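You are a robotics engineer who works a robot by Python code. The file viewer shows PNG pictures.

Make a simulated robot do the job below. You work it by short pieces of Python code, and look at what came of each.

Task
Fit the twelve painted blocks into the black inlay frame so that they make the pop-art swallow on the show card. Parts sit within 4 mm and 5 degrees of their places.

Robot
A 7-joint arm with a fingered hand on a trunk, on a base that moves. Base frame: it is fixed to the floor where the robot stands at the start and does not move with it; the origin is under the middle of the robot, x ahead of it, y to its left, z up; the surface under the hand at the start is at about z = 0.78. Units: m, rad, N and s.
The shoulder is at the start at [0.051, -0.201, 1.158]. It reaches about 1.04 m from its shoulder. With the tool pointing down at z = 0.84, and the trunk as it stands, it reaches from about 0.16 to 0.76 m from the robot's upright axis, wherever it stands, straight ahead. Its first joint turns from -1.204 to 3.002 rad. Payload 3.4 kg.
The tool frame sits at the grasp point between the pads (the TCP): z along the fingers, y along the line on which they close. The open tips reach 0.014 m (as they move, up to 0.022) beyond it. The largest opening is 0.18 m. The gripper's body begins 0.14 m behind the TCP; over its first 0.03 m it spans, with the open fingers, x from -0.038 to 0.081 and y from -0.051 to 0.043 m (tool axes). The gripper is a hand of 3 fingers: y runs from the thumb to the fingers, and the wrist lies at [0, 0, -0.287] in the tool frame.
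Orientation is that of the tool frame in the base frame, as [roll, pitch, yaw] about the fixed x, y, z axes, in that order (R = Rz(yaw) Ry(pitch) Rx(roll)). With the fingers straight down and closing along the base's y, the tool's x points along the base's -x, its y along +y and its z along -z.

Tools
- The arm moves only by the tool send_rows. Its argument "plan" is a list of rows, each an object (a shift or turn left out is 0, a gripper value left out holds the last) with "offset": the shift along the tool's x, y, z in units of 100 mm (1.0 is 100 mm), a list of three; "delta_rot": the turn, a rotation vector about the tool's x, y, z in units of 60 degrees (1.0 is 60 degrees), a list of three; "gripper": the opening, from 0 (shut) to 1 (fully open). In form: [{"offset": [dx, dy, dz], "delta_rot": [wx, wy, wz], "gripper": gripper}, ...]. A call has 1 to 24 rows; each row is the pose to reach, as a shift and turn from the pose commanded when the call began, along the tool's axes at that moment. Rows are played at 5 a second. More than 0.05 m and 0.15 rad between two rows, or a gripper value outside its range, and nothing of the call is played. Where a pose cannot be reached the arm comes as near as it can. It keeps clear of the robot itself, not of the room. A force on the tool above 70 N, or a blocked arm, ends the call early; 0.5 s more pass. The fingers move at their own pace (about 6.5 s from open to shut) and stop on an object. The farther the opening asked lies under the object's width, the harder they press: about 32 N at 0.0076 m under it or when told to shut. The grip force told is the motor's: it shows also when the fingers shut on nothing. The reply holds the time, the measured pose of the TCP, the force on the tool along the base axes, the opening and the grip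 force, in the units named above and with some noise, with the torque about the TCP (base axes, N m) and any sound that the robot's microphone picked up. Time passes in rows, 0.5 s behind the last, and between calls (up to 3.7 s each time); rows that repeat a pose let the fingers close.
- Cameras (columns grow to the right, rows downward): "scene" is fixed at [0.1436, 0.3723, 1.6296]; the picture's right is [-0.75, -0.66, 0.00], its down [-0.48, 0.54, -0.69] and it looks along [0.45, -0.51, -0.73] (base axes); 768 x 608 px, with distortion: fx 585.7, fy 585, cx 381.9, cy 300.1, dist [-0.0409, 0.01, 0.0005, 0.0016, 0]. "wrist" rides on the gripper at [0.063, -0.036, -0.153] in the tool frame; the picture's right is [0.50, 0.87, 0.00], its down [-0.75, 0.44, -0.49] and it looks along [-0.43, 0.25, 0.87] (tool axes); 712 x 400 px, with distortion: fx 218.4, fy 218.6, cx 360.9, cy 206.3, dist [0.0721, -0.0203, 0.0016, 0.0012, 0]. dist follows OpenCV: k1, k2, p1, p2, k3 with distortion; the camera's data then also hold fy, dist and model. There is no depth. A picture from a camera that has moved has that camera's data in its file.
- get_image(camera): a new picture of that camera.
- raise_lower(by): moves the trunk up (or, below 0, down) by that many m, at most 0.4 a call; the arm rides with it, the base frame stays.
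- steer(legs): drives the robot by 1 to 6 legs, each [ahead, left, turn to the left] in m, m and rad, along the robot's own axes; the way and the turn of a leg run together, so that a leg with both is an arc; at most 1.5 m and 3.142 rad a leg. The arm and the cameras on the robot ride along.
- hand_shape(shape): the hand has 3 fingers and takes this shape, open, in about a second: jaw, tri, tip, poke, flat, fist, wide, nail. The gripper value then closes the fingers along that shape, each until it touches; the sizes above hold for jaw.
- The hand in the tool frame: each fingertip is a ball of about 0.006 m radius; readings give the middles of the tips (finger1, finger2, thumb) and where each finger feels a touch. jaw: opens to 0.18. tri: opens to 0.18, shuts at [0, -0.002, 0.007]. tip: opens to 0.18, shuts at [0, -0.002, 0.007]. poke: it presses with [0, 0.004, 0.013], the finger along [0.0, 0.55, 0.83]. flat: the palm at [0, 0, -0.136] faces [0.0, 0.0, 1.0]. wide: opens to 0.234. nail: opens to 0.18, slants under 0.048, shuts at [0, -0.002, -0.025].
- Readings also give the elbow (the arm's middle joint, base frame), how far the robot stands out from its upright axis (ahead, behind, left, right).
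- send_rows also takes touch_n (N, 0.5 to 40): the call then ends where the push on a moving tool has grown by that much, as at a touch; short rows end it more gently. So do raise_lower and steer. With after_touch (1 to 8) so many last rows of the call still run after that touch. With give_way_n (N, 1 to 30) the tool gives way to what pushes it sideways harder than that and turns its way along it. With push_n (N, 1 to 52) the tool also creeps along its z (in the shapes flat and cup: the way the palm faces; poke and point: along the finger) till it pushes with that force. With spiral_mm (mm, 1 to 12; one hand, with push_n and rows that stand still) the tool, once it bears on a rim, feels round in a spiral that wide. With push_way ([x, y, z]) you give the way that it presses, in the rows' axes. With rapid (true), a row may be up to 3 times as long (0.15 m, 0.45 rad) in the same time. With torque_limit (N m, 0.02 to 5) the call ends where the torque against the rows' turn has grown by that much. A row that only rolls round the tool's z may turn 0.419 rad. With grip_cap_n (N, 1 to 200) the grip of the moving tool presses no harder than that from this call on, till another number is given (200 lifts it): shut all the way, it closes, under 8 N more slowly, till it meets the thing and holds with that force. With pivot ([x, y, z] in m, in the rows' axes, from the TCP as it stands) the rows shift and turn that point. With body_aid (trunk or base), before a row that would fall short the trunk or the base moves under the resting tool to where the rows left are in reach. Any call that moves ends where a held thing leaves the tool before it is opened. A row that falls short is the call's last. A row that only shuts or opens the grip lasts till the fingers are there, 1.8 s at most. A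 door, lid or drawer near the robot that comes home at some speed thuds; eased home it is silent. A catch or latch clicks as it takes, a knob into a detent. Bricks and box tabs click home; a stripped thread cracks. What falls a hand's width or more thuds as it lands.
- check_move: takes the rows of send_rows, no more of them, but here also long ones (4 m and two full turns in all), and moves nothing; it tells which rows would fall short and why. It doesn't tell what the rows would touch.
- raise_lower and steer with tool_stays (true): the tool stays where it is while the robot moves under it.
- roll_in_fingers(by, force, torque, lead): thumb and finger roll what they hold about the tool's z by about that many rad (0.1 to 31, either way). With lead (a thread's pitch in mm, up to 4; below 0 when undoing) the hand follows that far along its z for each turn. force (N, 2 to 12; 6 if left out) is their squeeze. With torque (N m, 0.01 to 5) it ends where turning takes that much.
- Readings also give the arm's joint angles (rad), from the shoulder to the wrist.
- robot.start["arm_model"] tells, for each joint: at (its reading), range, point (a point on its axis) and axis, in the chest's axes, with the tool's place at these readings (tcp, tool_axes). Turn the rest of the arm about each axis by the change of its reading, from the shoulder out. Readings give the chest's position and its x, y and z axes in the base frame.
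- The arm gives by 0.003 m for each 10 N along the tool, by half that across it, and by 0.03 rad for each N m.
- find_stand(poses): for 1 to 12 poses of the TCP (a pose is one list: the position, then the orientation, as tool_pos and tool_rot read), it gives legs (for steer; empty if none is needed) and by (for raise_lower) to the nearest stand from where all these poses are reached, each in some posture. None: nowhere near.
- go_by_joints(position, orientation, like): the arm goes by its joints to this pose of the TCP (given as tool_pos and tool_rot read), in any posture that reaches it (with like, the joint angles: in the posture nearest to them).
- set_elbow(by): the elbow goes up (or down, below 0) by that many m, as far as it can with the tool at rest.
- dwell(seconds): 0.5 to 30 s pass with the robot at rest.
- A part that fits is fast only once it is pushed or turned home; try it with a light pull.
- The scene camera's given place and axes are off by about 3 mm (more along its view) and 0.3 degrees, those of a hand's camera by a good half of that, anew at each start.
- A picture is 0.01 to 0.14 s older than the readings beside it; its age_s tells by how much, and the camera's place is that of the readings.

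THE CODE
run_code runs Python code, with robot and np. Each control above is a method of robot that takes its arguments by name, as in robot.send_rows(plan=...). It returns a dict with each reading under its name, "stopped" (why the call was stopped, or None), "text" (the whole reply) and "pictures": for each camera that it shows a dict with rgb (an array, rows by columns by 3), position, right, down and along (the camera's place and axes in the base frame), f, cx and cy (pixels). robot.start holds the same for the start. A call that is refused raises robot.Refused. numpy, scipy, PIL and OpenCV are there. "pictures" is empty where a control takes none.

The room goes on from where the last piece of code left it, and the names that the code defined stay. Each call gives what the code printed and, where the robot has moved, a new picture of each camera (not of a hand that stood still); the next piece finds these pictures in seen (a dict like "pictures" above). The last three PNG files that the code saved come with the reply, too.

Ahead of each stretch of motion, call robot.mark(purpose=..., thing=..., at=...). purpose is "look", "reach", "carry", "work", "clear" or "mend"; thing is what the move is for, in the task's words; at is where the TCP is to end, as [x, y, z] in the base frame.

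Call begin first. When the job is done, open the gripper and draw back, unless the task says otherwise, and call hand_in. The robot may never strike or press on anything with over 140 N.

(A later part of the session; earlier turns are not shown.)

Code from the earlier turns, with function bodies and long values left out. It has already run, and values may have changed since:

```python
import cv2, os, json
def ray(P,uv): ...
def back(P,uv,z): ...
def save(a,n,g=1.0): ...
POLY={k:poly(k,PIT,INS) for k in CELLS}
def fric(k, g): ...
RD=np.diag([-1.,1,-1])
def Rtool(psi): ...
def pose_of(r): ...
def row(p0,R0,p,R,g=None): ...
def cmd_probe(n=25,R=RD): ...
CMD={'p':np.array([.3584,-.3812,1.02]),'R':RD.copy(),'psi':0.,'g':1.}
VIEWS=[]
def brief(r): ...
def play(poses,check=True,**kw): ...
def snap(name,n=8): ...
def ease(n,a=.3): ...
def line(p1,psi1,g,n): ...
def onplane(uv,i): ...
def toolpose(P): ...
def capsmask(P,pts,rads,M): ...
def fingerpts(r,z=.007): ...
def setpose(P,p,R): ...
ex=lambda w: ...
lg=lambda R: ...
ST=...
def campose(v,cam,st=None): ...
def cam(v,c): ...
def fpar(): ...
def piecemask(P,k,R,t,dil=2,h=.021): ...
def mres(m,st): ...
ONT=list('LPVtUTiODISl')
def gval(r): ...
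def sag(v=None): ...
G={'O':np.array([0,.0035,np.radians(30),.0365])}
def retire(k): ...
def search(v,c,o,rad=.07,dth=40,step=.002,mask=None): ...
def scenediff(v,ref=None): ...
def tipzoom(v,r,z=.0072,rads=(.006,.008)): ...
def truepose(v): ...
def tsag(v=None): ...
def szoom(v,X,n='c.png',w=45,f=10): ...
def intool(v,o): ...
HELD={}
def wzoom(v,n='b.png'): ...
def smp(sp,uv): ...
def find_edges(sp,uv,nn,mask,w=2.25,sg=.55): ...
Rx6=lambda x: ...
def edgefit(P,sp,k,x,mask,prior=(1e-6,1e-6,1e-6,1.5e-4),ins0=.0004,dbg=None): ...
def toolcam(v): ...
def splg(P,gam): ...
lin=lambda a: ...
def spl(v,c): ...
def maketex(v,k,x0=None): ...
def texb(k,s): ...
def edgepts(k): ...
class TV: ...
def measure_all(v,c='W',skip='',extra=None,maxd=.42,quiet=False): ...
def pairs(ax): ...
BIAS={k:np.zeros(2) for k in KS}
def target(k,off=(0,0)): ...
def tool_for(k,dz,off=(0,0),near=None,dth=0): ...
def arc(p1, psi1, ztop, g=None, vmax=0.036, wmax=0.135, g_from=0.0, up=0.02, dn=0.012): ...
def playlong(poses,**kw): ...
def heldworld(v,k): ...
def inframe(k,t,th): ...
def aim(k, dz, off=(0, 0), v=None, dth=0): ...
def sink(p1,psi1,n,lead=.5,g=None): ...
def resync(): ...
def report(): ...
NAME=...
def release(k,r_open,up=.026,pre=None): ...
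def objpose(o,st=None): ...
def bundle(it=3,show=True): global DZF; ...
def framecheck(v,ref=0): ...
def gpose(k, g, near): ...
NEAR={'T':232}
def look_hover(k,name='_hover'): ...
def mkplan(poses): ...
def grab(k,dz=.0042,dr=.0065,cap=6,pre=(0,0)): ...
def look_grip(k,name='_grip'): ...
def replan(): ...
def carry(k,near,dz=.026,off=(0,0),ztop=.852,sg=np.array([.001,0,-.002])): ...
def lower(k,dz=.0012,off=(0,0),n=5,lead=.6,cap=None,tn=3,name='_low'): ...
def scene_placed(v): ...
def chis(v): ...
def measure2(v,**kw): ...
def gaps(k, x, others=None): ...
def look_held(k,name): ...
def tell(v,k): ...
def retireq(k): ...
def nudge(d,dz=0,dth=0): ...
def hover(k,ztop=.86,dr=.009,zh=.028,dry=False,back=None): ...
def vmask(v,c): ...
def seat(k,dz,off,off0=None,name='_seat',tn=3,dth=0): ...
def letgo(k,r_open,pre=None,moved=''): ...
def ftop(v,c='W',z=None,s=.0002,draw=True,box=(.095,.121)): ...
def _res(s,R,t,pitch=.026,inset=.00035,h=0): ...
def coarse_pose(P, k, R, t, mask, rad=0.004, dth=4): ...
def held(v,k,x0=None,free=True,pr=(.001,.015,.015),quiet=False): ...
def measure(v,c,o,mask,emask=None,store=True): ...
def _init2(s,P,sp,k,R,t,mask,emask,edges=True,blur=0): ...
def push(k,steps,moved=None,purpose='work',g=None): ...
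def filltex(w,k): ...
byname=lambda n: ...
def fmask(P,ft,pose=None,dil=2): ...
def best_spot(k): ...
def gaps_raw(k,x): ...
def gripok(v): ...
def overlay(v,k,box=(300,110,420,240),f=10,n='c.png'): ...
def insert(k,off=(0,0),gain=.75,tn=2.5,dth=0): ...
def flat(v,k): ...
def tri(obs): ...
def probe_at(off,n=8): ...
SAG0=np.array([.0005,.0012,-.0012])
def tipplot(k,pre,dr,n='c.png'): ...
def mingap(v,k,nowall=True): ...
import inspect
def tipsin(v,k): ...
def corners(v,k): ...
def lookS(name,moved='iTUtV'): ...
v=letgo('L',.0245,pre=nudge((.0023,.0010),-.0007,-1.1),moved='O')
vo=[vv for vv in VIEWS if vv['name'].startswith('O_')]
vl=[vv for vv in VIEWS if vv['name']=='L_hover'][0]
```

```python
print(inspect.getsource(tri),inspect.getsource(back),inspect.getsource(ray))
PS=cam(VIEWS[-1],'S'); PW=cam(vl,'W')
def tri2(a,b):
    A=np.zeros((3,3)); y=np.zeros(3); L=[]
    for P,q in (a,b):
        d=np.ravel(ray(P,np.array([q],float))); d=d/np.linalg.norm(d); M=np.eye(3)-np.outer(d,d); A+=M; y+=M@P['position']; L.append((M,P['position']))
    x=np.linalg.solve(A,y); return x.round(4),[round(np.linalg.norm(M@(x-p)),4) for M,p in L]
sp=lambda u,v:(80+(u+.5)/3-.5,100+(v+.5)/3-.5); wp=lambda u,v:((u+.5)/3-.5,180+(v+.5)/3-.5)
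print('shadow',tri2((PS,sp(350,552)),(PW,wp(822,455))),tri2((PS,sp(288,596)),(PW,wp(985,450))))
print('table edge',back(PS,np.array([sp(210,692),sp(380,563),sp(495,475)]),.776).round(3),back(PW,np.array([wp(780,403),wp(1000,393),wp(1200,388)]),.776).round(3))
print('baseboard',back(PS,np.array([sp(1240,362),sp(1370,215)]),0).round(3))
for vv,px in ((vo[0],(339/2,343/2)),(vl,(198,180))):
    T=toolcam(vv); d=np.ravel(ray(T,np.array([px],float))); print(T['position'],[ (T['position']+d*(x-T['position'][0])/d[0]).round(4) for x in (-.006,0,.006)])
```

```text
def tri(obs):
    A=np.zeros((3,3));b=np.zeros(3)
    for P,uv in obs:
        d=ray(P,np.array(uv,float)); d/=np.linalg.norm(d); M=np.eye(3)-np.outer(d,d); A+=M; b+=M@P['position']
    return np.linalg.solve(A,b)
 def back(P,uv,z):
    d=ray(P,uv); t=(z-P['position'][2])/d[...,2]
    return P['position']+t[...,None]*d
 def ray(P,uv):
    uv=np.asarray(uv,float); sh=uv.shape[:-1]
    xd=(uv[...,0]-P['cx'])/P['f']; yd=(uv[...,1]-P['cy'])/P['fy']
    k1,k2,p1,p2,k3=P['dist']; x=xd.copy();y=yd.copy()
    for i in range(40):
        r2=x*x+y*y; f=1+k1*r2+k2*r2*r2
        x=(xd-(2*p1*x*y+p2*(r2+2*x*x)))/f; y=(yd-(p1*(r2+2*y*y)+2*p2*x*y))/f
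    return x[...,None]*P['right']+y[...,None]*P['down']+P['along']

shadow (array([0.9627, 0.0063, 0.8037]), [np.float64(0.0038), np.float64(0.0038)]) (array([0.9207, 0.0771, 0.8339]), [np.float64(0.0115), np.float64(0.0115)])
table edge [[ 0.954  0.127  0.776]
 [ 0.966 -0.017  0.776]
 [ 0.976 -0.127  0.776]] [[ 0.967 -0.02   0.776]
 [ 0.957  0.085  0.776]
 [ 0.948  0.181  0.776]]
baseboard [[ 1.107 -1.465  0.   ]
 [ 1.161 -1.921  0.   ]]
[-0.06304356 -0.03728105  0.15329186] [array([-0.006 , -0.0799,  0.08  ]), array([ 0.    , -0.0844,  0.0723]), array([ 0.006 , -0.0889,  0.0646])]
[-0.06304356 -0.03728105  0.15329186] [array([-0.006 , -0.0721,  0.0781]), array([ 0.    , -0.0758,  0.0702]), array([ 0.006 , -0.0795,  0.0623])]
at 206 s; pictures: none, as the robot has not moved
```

```python
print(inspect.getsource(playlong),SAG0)
P0=cam(VIEWS[-1],'S')
def cardmodel(f0,f1,t0):
    a,b=back(P0,np.array([f0,f1],float),.777); u=(b-a)/np.linalg.norm(b-a); d=ray(P0,np.array(t0,float)); t=P0['position']+d*((a-P0['position'])@u)/(d@u)
    print(a.round(3),b.round(3),t.round(3)); s=np.linspace(0,1,50)
    return (a+s[:,None,None]*(b-a)+s[None,:,None]*(t-a)).reshape(-1,3)
C1=cardmodel(sp(708,580),sp(1003,313),sp(480,175)); C2=cardmodel(sp(347,905),(0,580),sp(25,463))
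def handpts(p,psi,r,k=None):
    R=Rtool(psi); o=[]
    for u in ((0,-1),(.866,.5),(-.866,.5)):
        kn=.052+.42*r; ch=np.array([[r,.007],[kn,-.078],[.035,-.15]])
        for i in (0,1):
            for s in np.linspace(0,1,9): q=ch[i]+s*(ch[i+1]-ch[i]); o.append([u[0]*q[0],u[1]*q[0],q[1],.011])
    o+=[[.063,-.036,-.165,.028],[0,0,-.17,.052],[0,0,-.23,.045],[0,0,-.29,.07]]; o=np.array(o); W=o[:,:3]@R.T+p; rad=o[:,3]
    if k:
        h=HELD[k]; L=np.c_[POLY[k],np.full(len(POLY[k]),-.022)]@Rx6(h).T+h[[0,1,3]]; W=np.r_[W,L@(R@RD).T+p]; rad=np.r_[rad,np.zeros(len(L))]
    return W,rad
def clear(poses,r,k=None):
    from scipy.spatial import cKDTree
    T1,T2=cKDTree(C1),cKDTree(C2); o=[]
    for p,psi,g in poses:
        W,rad=handpts(p,psi,r,k); o.append([(T1.query(W)[0]-rad).min(),(T2.query(W)[0]-rad).min(),(.9645-.089*W[:,1]-W[:,0]-rad).min()])
    print((np.array(o).T*1e3).round().astype(int))
def bend(poses,p0,side):
    p1=poses[-1][0]; d=(p1-p0)[:2]; n=np.array([-d[1],d[0]])/np.linalg.norm(d); o=[]
    for p,psi,g in poses:
        h=((p-p0)[:2]@d)/(d@d); o.append((p+np.r_[n*(3*h*(1-h)**2*side[0]+3*h*h*(1-h)*side[1]),0],psi,g))
    return o
G['P']=np.array([-.0078,.0035,np.radians(270),.035]); NEAR['P']=69; tipplot('P',(0,0),.008)
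c,psi=gpose('P',G['P'],69); hp=np.r_[c-[.004,0],ST['zt'][0]+.028]-SAG0
posesP=bend(arc(hp,psi,.86,gval(.043),wmax=.148,g_from=3),CMD['p'],(.03,.09)); print(len(posesP),c,np.degrees(psi))
clear(posesP+[(np.r_[c,.803],psi,None)],.043)
print(np.array([p for p,_,_ in posesP]).round(3))
print(robot.check_move(plan=mkplan(posesP+[(np.r_[c,.803],psi,None)]))['text'])
```

```text
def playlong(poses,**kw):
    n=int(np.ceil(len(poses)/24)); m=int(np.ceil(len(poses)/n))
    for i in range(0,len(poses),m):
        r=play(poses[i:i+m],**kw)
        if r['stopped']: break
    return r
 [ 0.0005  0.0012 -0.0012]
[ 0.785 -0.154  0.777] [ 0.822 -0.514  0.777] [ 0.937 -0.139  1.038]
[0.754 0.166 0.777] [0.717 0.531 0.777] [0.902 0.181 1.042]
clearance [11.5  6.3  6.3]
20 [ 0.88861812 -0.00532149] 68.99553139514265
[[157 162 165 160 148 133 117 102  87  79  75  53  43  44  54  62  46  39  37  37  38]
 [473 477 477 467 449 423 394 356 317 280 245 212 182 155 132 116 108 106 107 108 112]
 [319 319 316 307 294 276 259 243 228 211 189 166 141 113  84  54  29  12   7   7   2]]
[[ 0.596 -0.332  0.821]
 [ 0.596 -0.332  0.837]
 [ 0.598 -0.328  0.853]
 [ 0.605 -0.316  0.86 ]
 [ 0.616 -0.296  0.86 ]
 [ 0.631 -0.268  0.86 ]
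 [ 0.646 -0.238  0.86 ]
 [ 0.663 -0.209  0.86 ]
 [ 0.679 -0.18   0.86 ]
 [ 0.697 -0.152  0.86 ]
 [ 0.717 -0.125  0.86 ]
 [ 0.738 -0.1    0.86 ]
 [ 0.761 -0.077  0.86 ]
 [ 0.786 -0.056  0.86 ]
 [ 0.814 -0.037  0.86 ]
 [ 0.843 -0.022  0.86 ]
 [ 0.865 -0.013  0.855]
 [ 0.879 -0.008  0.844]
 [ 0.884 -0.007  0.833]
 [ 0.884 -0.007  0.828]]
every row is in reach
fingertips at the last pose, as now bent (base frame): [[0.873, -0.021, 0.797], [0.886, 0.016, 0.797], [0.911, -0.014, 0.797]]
at 206 s; pictures: scene, wrist, c.png
```

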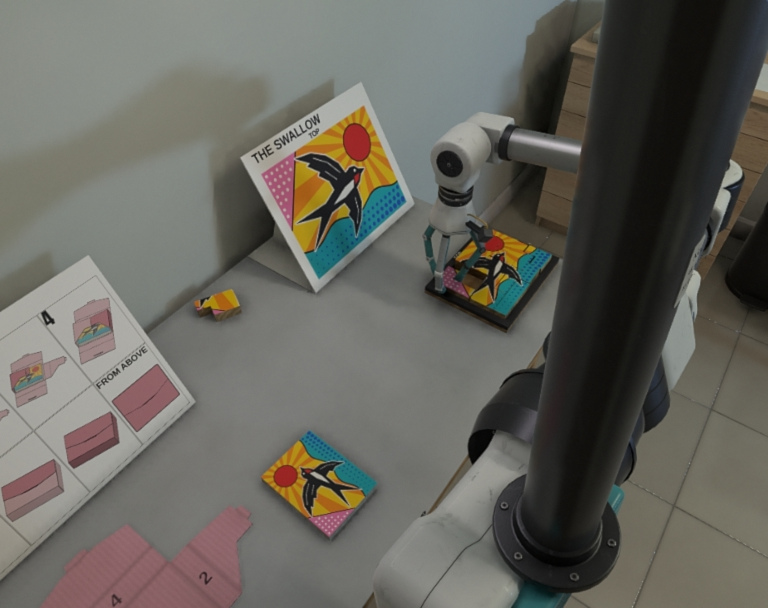

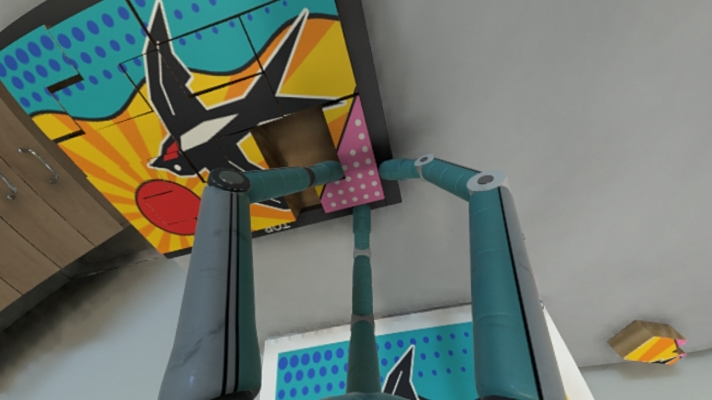

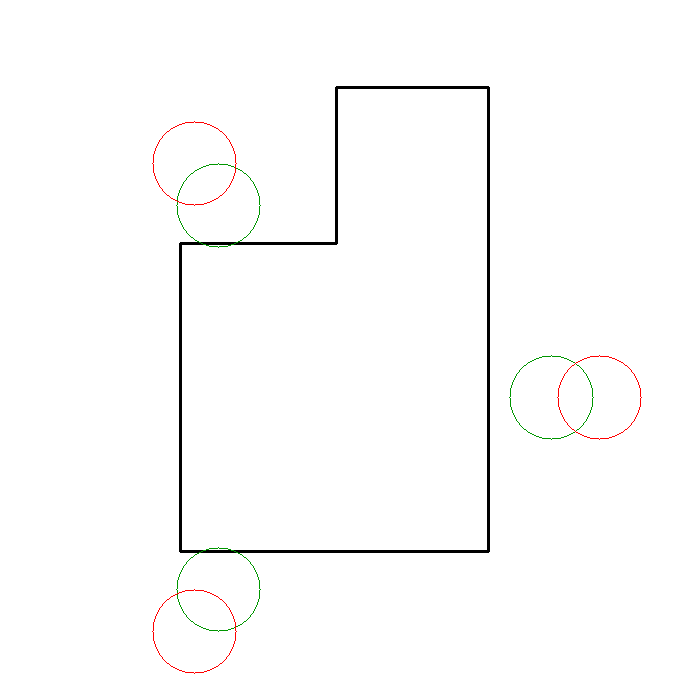

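```python
G['P']=np.array([-.0078,.0045,np.radians(270),.035])
c,psi=gpose('P',G['P'],69); hp=np.r_[c-[.002,0],ST['zt'][0]+.029]-SAG0
posesP=bend(arc(hp,psi,.86,gval(.043),wmax=.148,g_from=3),CMD['p'],(.03,.09))
robot.mark(purpose='reach',thing=NAME['P'],at=[*c,ST['zt'][0]+.005])
playlong(posesP); v=look_hover('P')
```

```text
{'stopped': None, 't': 210.4, 'tool_pos': [0.8859, -0.0053, 0.8298], 'tool_rot': [3.14, 0.004, -1.941], 'wrist_force': [-0.7, -0.3, -0.2], 'opening': 0.0732, 'grasp_force': 0.0, 'fingertips': [[0.0374, 0.0213, 0.0077], [-0.0362, 0.0211, 0.0075], [-0.0006, -0.0424, 0.0076]], 'joint angles': [1.522, 0.429, -1.306, 0.81, -1.812, 1.614, 0.728]}
  > joints allow a turn about the tool's z of: [2.269, -3.665]
search 42.2 [ 0. -2.  0.]
pP [ 0.43 -1.57 -0.19] 1.1; 
   edges [(23, -0.1), (55, 0.04), (59, -0.0), (67, 0.02), (20, 0.18), (19, -0.02)]
tex P [-0.01  0.   -0.08  0.   -0.    0.    0.37]

sag [ 1.7  1.3 -0.2  0.4 -0.2 -2.5]
at 210 s; pictures: scene, wrist, a.png, b.png
```

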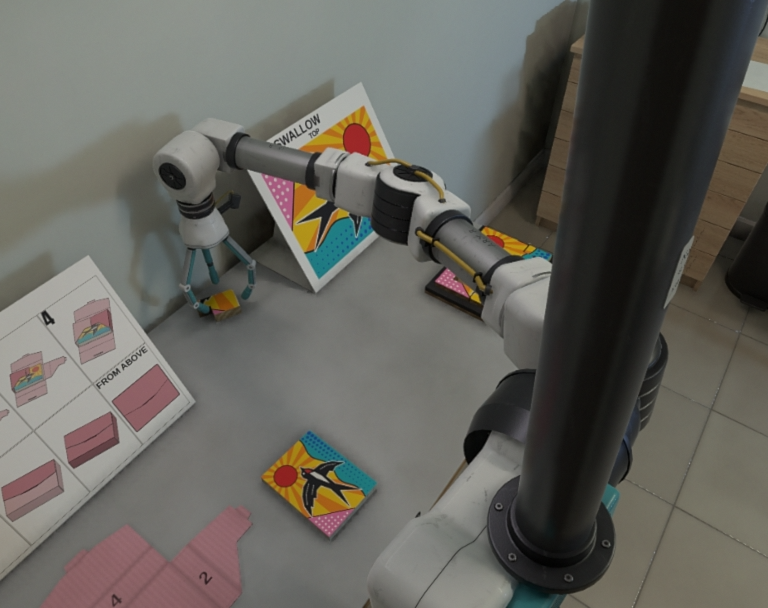

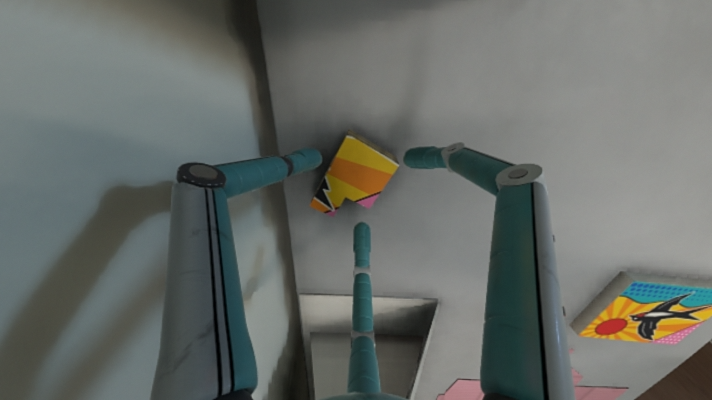

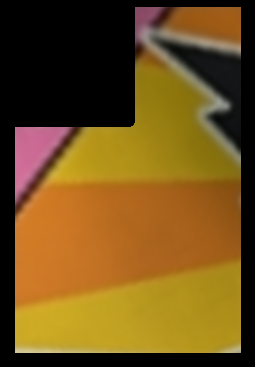

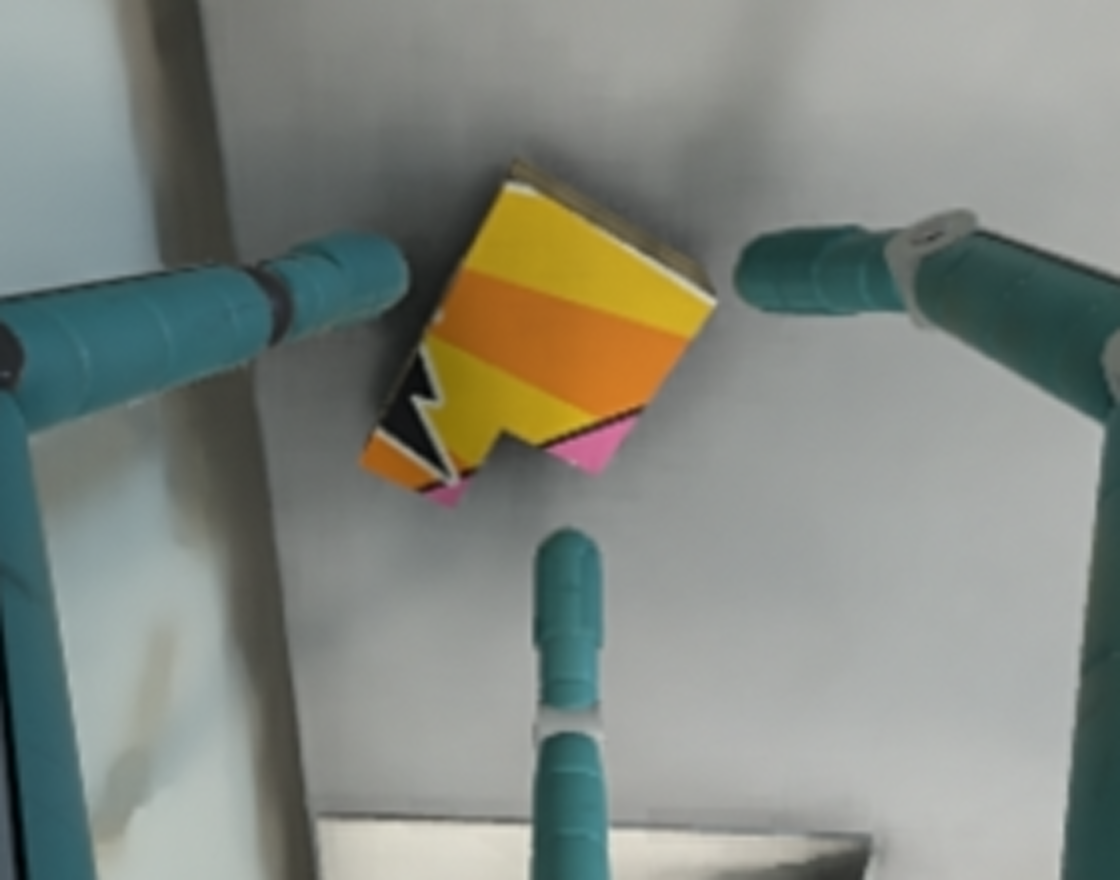

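```python
G['P'][3]=.034
v=grab('P',dz=.0054,dr=.009,cap=9); print(gripok(v))
```

```text
{'stopped': None, 't': 212.6, 'tool_pos': [0.8869, -0.0051, 0.8039], 'tool_rot': [3.14, 0.004, -1.941], 'wrist_force': [-0.1, -0.4, -0.6], 'opening': 0.0517, 'grasp_force': 9.1, 'fingertips': [[0.0298, 0.0159, 0.0066], [-0.0304, 0.0154, 0.0073], [0.0, -0.0277, 0.0061]], 'joint angles': [1.491, 0.424, -1.312, 0.798, -1.82, 1.576, 0.721]}
  > mean force: [0.32, -0.53, -0.08]
  > touch: [[0.0266, 0.0151, 0.0073], [-0.0257, 0.0149, 0.0069], [-0.0001, -0.0226, 0.0059]]
  > joints allow a turn about the tool's z of: [2.269, -3.665]

sag [ 0.7  1.3  0.   3.1 -0.8 -4.8]
was  P [ 8.17 -5.46  0.14 -5.68 -0.02  0.18]
held P [ 7.79 -0.16  0.21 -4.55 -1.45 -0.25] 1.8 edge pts 164 / 299 outline only: [ 0.03  0.03 -0.04]
held P [ 8.55 -0.13  0.65 -5.68 -0.02  0.18] 2.1 edge pts 122 / 299 outline only: [-0.47  0.18 -0.36]
True
at 213 s; pictures: scene, wrist, b.png
```

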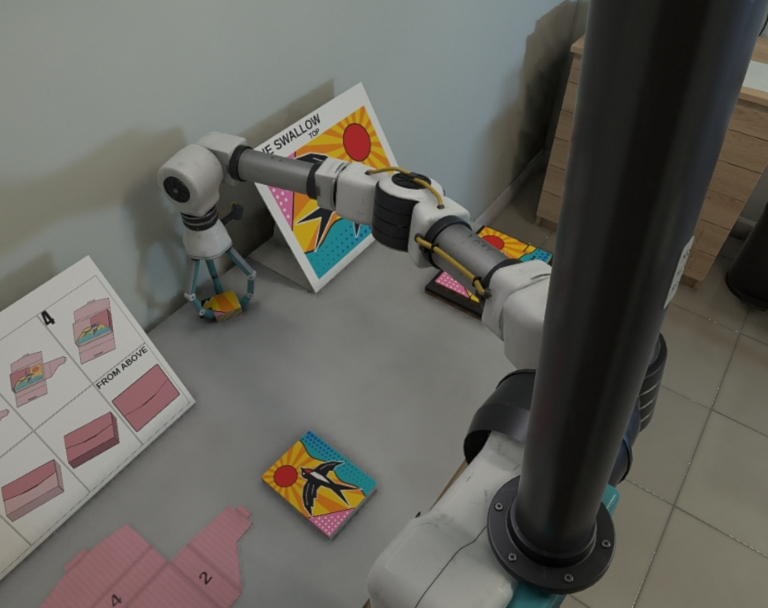

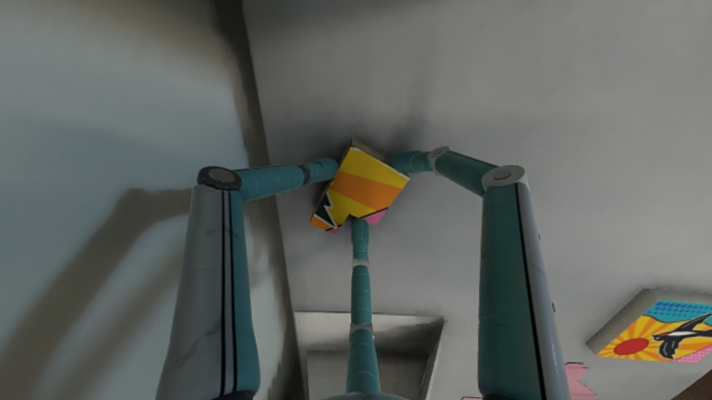

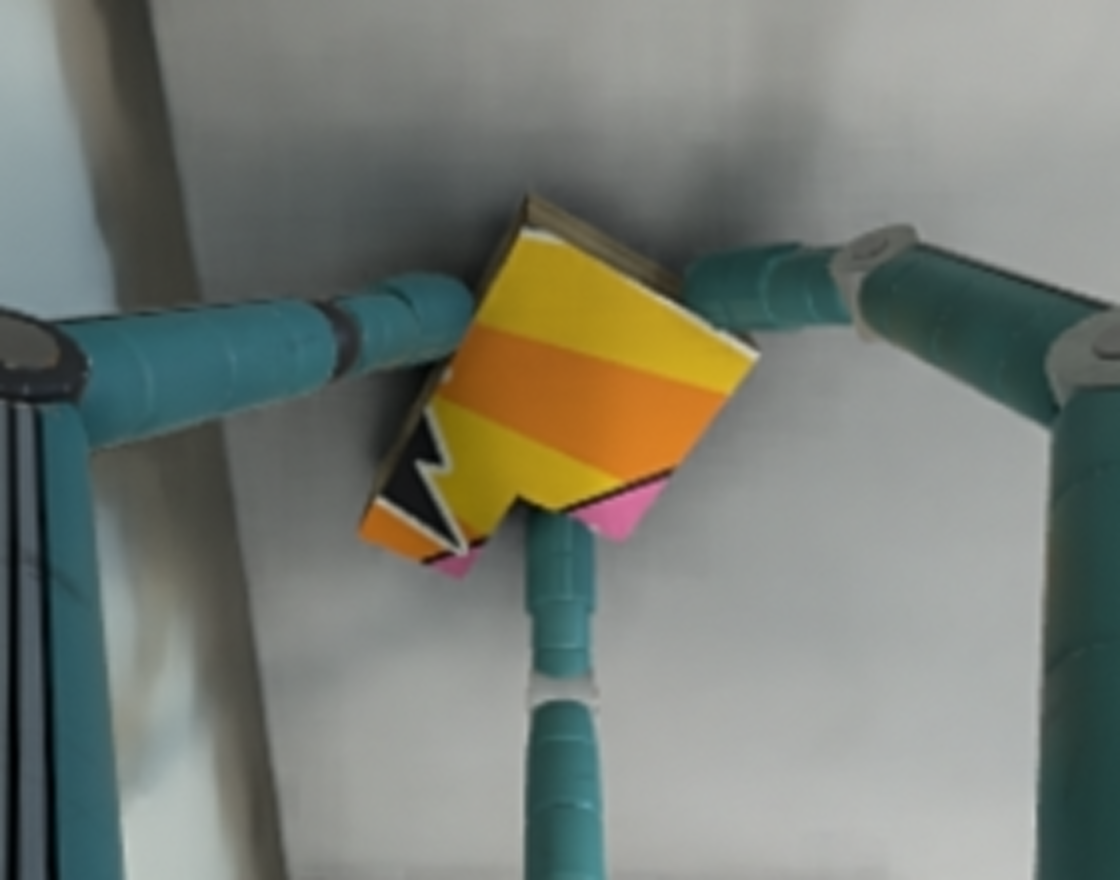

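```python
HELD['P']=held(v,'P',HELD['P']); BIAS['P']=np.array([.00045,.00077])
p1,psi1=tool_for('P',.0275,(0,0),6); poses=bend(arc(p1-np.array([.0007,-.0014,-.0006]),psi1,.853,wmax=.148),CMD['p'],(-.09,-.03))
clear(poses,.035,'P')
t=robot.check_move(plan=mkplan(poses+[(p1-[0,0,.02],psi1,None)]))['text']; print(t)
assert 'every row is in reach' in t
robot.mark(purpose='carry',thing=NAME['P'],at=tool_for('P',.013,near=6)[0].tolist()); ONT.remove('P')
playlong(poses); v=look_held('P','P_over'); overlay(v,'P',box=(295,125,425,250),f=9)
```

```text
held P [ 7.79 -0.16  0.21 -4.55 -1.45 -0.25] 1.8 edge pts 164 / 299 outline only: [ 0.03  0.03 -0.04]
[[ 37  37  38  42  52  61  45  45  49  55  60  78  97 116 136 156 174 187 194 196 195]
 [114 111 110 113 121 138 161 188 218 249 281 315 349 384 420 456 489 511 524 527 527]
 [  8   8  13  29  52  82 113 143 170 195 219 241 263 284 304 324 342 355 363 365 365]]
every row is in reach
fingertips at the last pose, as now bent (base frame): [[0.533, -0.364, 0.811], [0.592, -0.358, 0.811], [0.566, -0.404, 0.812]]
{'stopped': None, 't': 217.2, 'tool_pos': [0.563, -0.3758, 0.8378], 'tool_rot': [-3.141, -0.003, -3.044], 'wrist_force': [-0.2, -0.1, -0.8], 'opening': 0.0517, 'grasp_force': 8.9, 'fingertips': [[0.0292, 0.017, 0.0073], [-0.0302, 0.0158, 0.0067], [-0.0002, -0.0263, 0.0063]], 'joint angles': [1.208, 1.641, -1.208, 1.669, -1.557, 1.468, 1.508]}
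  > touch: [[0.0247, 0.0156, 0.0067], [-0.0265, 0.0161, 0.0065], [0.0005, -0.0215, 0.0063]]
  > joints allow a turn about the tool's z of: [1.396, -4.363]
held P [ 7.75  1.05  0.07 -4.37 -1.13 -0.05] 3.0 edge pts 164 / 299 outline only: [0.02 0.03 0.03]

F [-0.12 -0.    0.01] 2.9; qO [ 0.02 -0.02  0.01] 2.9; qT [-0.   -0.02  0.04] 2.7; qi [0.07 0.04 0.3 ] 4.2; qU [ 0.13  0.03 -0.16] 4.0; qt [ 0.03  0.01 -0.02] 3.0; qI [-0.16  0.07  0.11] 3.5; qS [-0.01  0.12 -0.12] 3.1; qD [-0.    0.05  0.05] 2.6; 
{'F': 5, 'qO': 1, 'qT': 3, 'qi': 11, 'qU': 5, 'qt': 1, 'qI': 4, 'qS': 5, 'qD': 5}
sag [ 0.2 -2.  -1.6 -2.7  5.8 -0.4] | foot (up,left,deg) [-0.3   0.97 -0.16] top [-0.19  1.45] want [0.45 0.77] 
foot above floor 26.62 25.9 27.3 tilt [-1.28  0.17] gaps {'dnO': 1.0, 'dnT': -0.18, 'lfL': 0.87, 'rtV': 1.29, 'up#': 1.25, 'upL': 1.41}
at 217 s; pictures: scene, wrist, b.png, c.png
```

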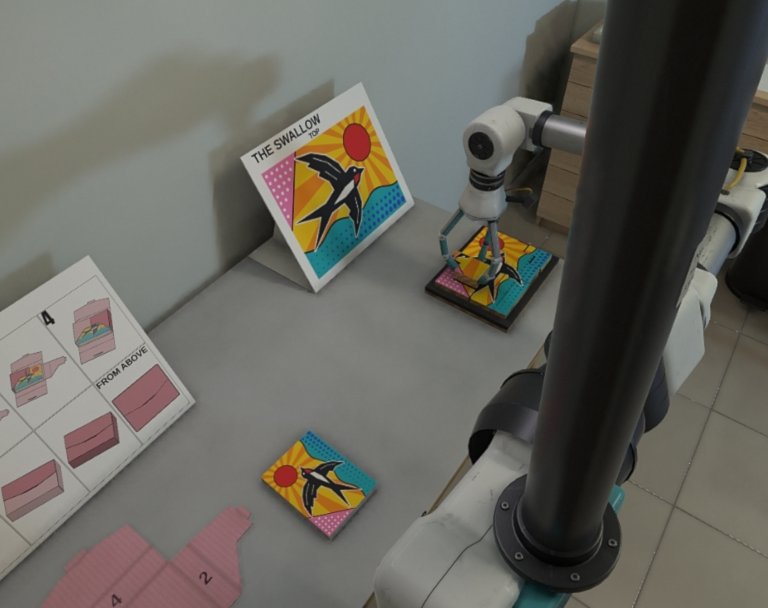

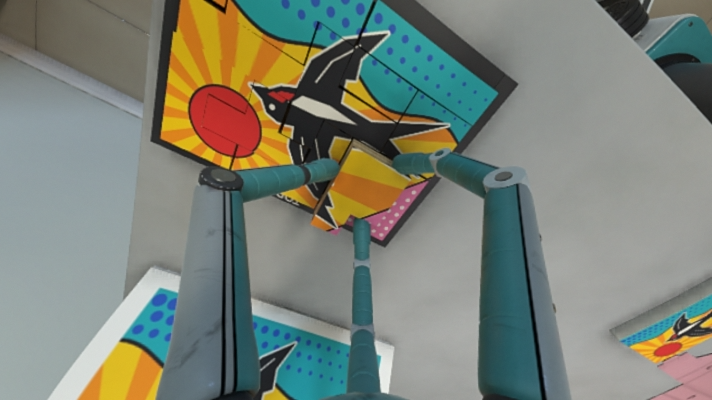

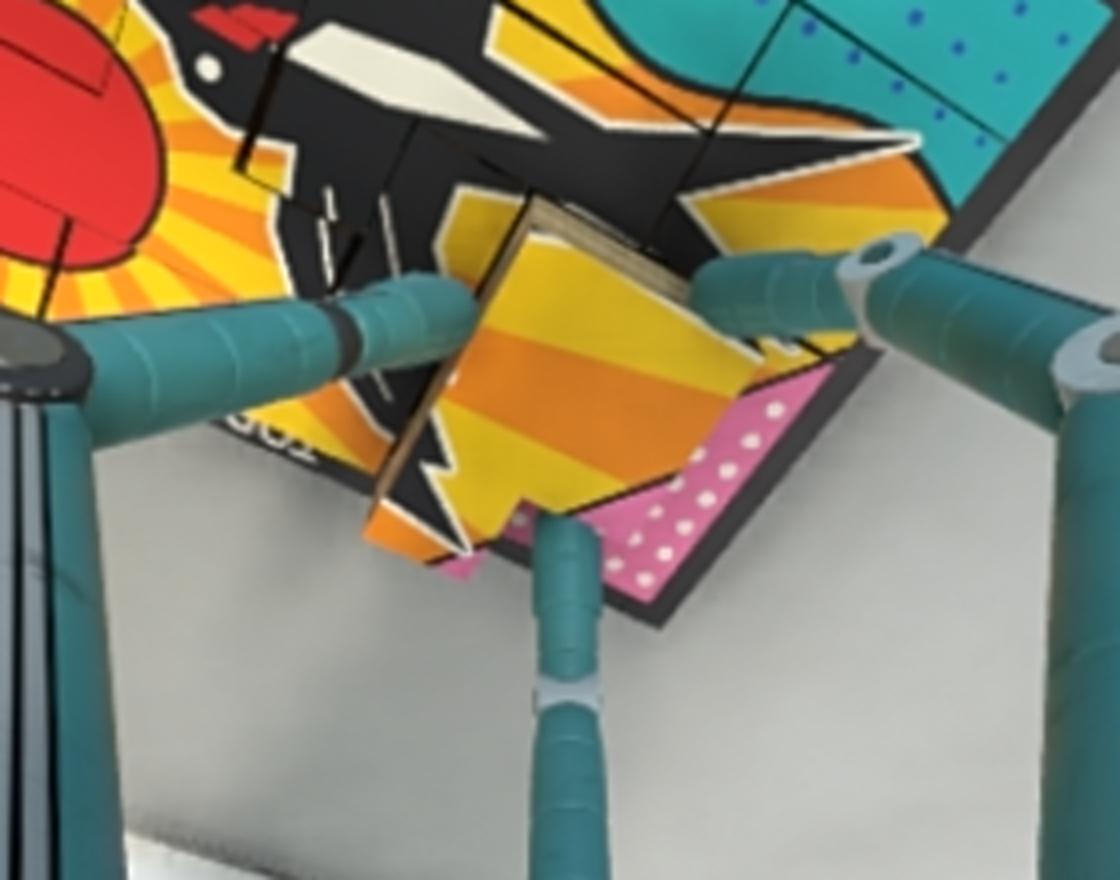

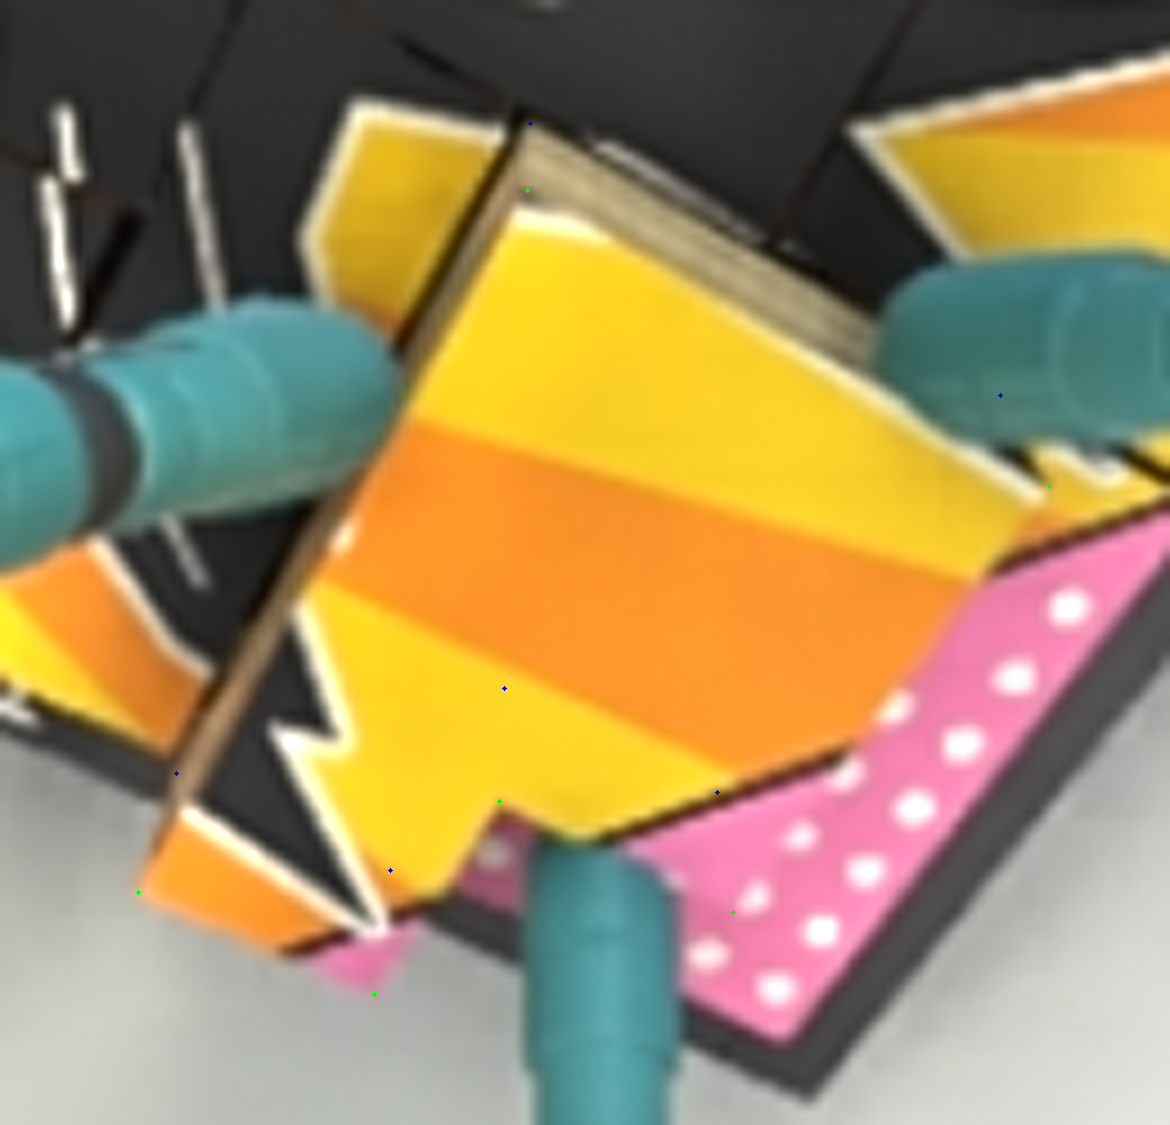

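```python
BIAS['P']=np.array([.0005,.00085])
v=lower('P',dz=.0235,n=2,lead=.5); overlay(v,'P',box=(295,125,425,250),f=9); report(); best_spot('P')
```

```text
{'stopped': None, 't': 218.1, 'tool_pos': [0.5627, -0.3744, 0.8349], 'tool_rot': [-3.141, -0.005, -3.044], 'wrist_force': [-0.5, -0.2, 0.6], 'opening': 0.0517, 'grasp_force': 9.1, 'fingertips': [[0.0292, 0.017, 0.0073], [-0.0302, 0.0158, 0.0067], [-0.0002, -0.0263, 0.0063]], 'joint angles': [1.206, 1.635, -1.21, 1.667, -1.56, 1.464, 1.511]}
  > touch: [[0.0248, 0.0165, 0.007], [-0.0254, 0.0151, 0.0065], [-0.0012, -0.0221, 0.0056]]
  > joints allow a turn about the tool's z of: [1.396, -4.363]
held P [ 7.77  1.05  0.06 -4.38 -1.14 -0.05] 3.0 edge pts 167 / 299 outline only: [0.03 0.04 0.03]

F [-0.11 -0.    0.01] 3.0; qO [ 0.02 -0.05 -0.03] 3.0; qT [-0.01 -0.04  0.02] 2.8; qi [0.15 0.02 0.14] 4.2; qU [ 0.05  0.03 -0.14] 4.0; qt [-0.01 -0.02  0.03] 3.2; qI [-0.11  0.02  0.08] 3.6; qS [-0.01  0.09 -0.14] 3.2; qD [-0.01  0.01  0.01] 2.6; 
{'F': 6, 'qO': 1, 'qT': 2, 'qi': 8, 'qU': 3, 'qt': 3, 'qI': 3, 'qS': 5, 'qD': 5}
sag [ 0.5 -0.9 -0.9 -3.6  5.9 -3.1] | foot (up,left,deg) [ 0.91  1.78 -0.16] top [1.03 2.29] want [0.5  0.85] 
foot above floor 24.2 23.5 24.9 tilt [-1.33  0.18] gaps {'dnO': 2.21, 'dnT': 1.03, 'lfL': 0.05, 'rtV': 2.08, 'up#': 0.03, 'upL': 0.2}
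   O [-0.72  0.82  0.29] want [-0.25  0.65]
   T [0.73 0.67 0.52] want [0.04 0.27]
   V [ 0.67  0.35 -0.14] want [0.6 0.2]
   i [ 1.51  0.74 -0.  ] want [ 0.24 -0.34]
   U [ 0.85 -1.08  0.1 ] want [ 0.6 -0.6]
   t [ 1.33 -1.24 -0.15] want [ 0.63 -0.47]
   l [-0.82 -1.22  0.28] want [-0.8 -0.9]
   I [-0.91  0.68 -0.08] want [-0.8  0.7]
   S [ 1.49 -0.84  1.17] want [ 0.1  -0.24]
   D [-0.68 -0.09 -0.53] want [-0.25  1.03]
   L [ 0.5   1.2  -0.04] want [0.9  0.95]
best P [0.27 0.79 0.15] {'dnO': 1.56, 'dnT': 0.52, 'lfL': 0.98, 'rtV': 0.92, 'up#': 0.62, 'upL': 0.91}
at 218 s; pictures: scene, wrist, b.png, c.png
```

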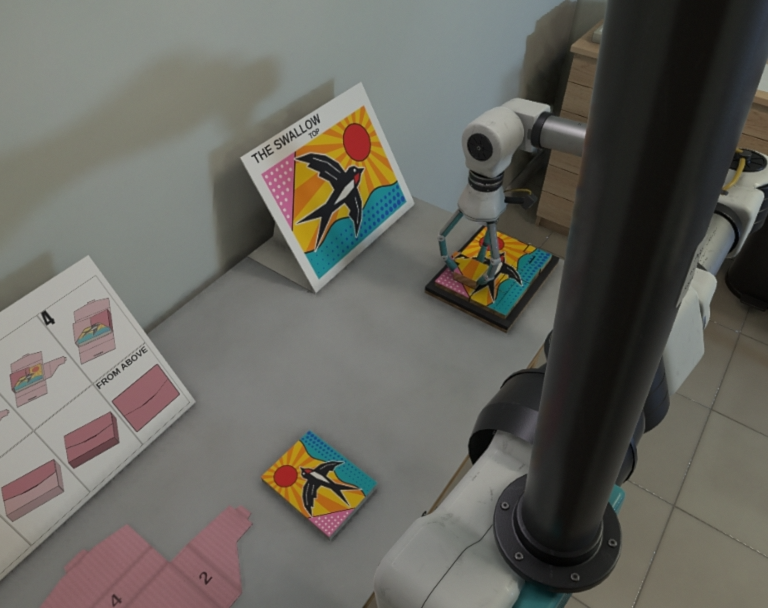

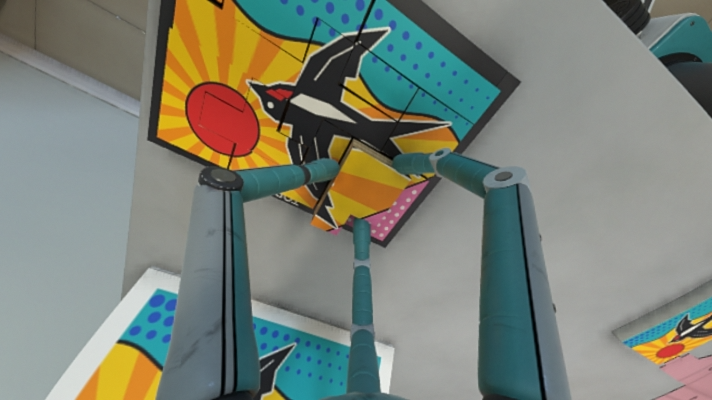

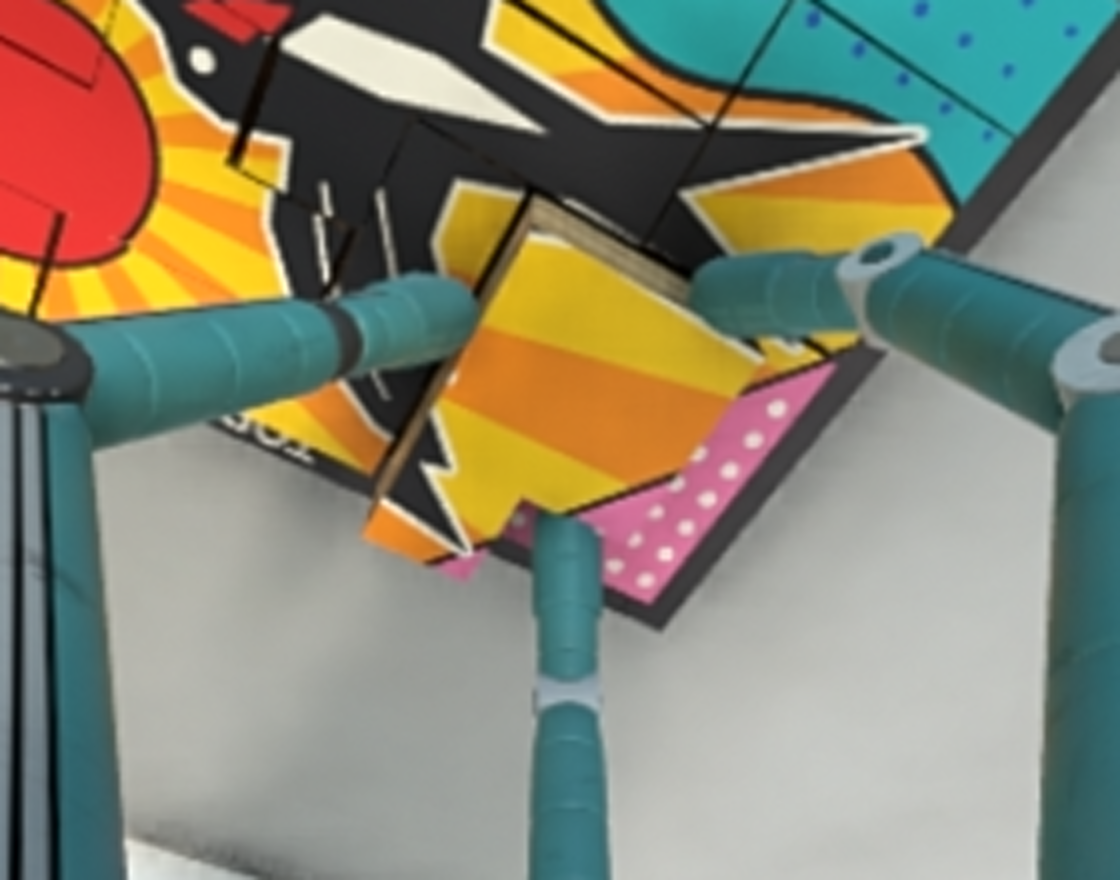

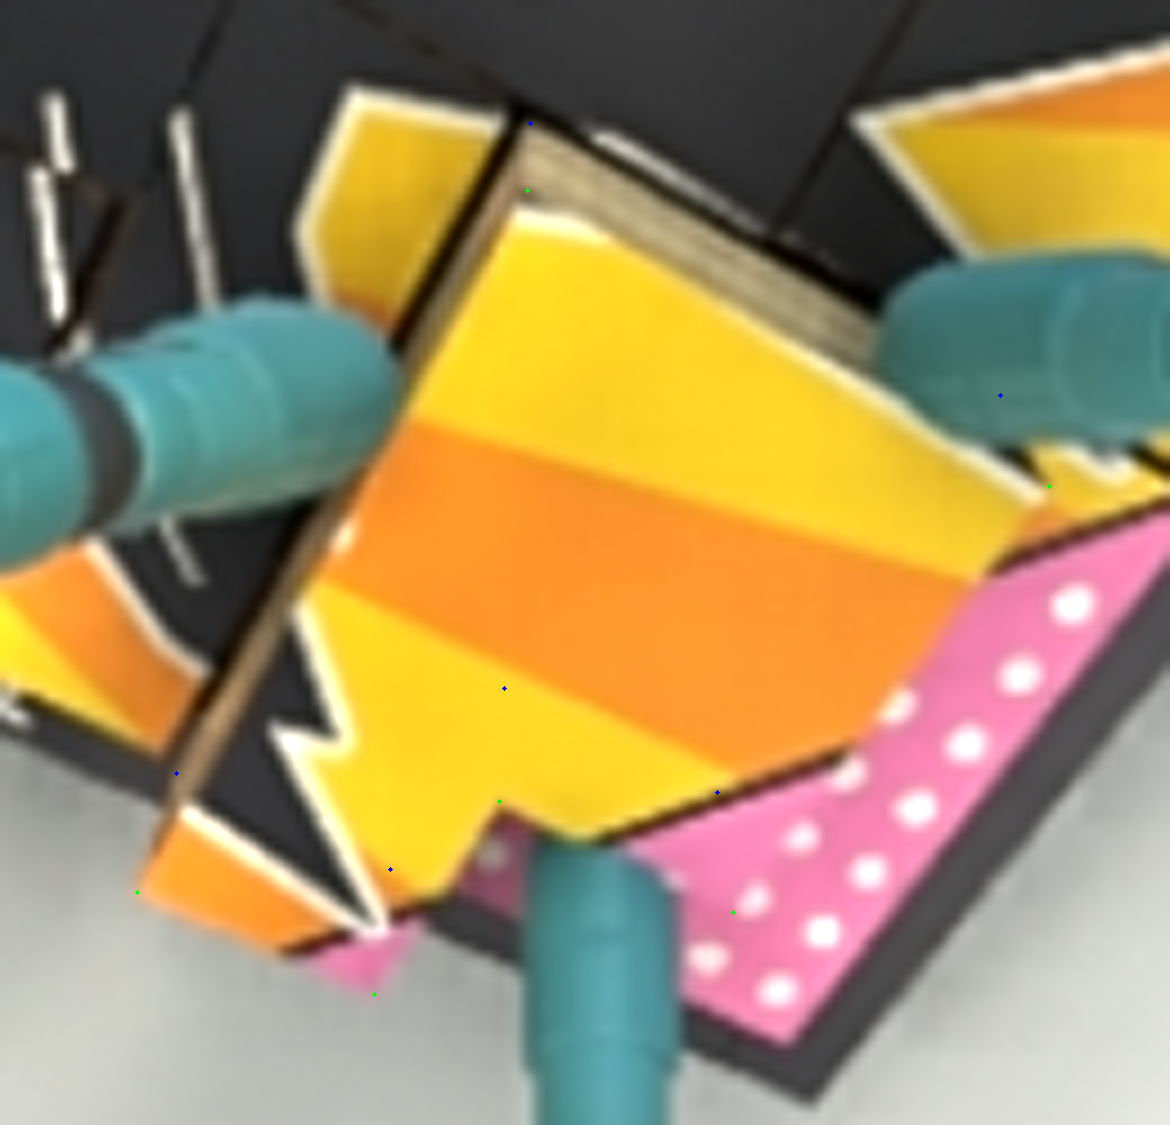

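```python
st=[(-.25,-.6,0,.2),(-.25,-.6,-2,.2),(-.25,-.6,-5,.2),(-1.1,-.85,-8,.3),(-1.8,-1.1,-10.4,.3)]
r=play([(*nudge((a*1e-3,b*1e-3),c*1e-3,d),None) for a,b,c,d in st],touch_n=2.5)
if r['stopped']: resync()
for j in 'TSOV': retireq(j)
v=look_held('P','P_in'); report(); tipsin(v,'P'); corners(v,'P')
```

```text
{'stopped': None, 't': 219.5, 'tool_pos': [0.5632, -0.3749, 0.8256], 'tool_rot': [3.137, 0.001, -3.035], 'wrist_force': [-0.1, -1.0, -0.6], 'opening': 0.0512, 'grasp_force': 9.2, 'fingertips': [[0.0292, 0.017, 0.0073], [-0.0283, 0.016, 0.0066], [-0.0002, -0.0282, 0.0059]], 'joint angles': [1.189, 1.641, -1.223, 1.665, -1.553, 1.428, 1.494]}
  > touch: [[0.0254, 0.0161, 0.0069], [-0.0261, 0.016, 0.0075], [0.0001, -0.022, 0.0069]]
  > joints allow a turn about the tool's z of: [1.396, -4.363]
held P [ 7.73  1.    0.01 -4.37 -1.13 -0.07] 3.1 edge pts 163 / 299 outline only: [ 0.02  0.01 -0.  ]

F [-0.09 -0.03  0.03] 3.3; qO [ 0.   -0.    0.01] 3.2; qT [ 0.02 -0.07 -0.02] 3.0; qi [ 0.07 -0.    0.29] 4.4; qU [-0.03  0.06 -0.12] 4.2; qt [-0.06 -0.06 -0.11] 3.0; qI [-0.08 -0.05  0.1 ] 3.6; qS [-0.03  0.05  0.05] 3.4; qD [-0.02 -0.05 -0.01] 2.8; qL [ 0.01 -0.23  0.02] 4.5; 
{'F': 2, 'qO': 0, 'qT': 1, 'qi': 15, 'qU': 3, 'qt': 1, 'qI': 3, 'qS': 1, 'qD': 6, 'qL': 4}
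sag [ 1.1 -0.6 -0.7  4.1  0.6  0.8] | foot (up,left,deg) [-0.1   1.19  0.31] top [-0.12  1.53] want [0.5  0.85] 
foot above floor 14.09 13.6 14.5 tilt [-0.88 -0.15] gaps {'dnO': 1.15, 'dnT': 0.21, 'lfL': 0.3, 'rtV': 1.24, 'up#': 0.92, 'upL': 1.37}
   O [-0.71  0.81  0.27] want [-0.25  0.65]
   T [0.74 0.62 0.54] want [0.04 0.27]
   V [ 0.67  0.34 -0.14] want [0.6 0.2]
   i [1.51 0.76 0.03] want [ 0.24 -0.34]
   U [ 0.86 -1.06  0.08] want [ 0.6 -0.6]
   t [ 1.34 -1.24 -0.16] want [ 0.63 -0.47]
   l [-0.82 -1.21  0.27] want [-0.8 -0.9]
   I [-0.91  0.69 -0.07] want [-0.8  0.7]
   S [ 1.53 -0.72  1.03] want [ 0.1  -0.24]
   D [-0.68 -0.08 -0.53] want [-0.25  1.03]
   L [ 0.61  1.08 -0.1 ] want [0.9  0.95]
tips in block [[-36.9  16.1  -2.6]
 [ 20.6  15.   -2. ]
 [ -7.5 -29.2  -2.1]] clear [3.48 2.72 6.11] z over floor [33.2 33.9 34.4]
[[51.4 79.3 35.7]
 [ 0.1 79.  35.6]
 [ 0.4 27.7 36.4]
 [77.7 28.1 36.5]
 [77.5 53.4 36.1]
 [51.5 53.3 36.1]]
[[51.4 78.9 13.7]
 [ 0.1 78.6 13.6]
 [ 0.4 27.4 14.4]
 [77.7 27.8 14.5]
 [77.5 53.1 14.1]
 [51.5 52.9 14.1]]
at 220 s; pictures: scene, wrist, b.png
```

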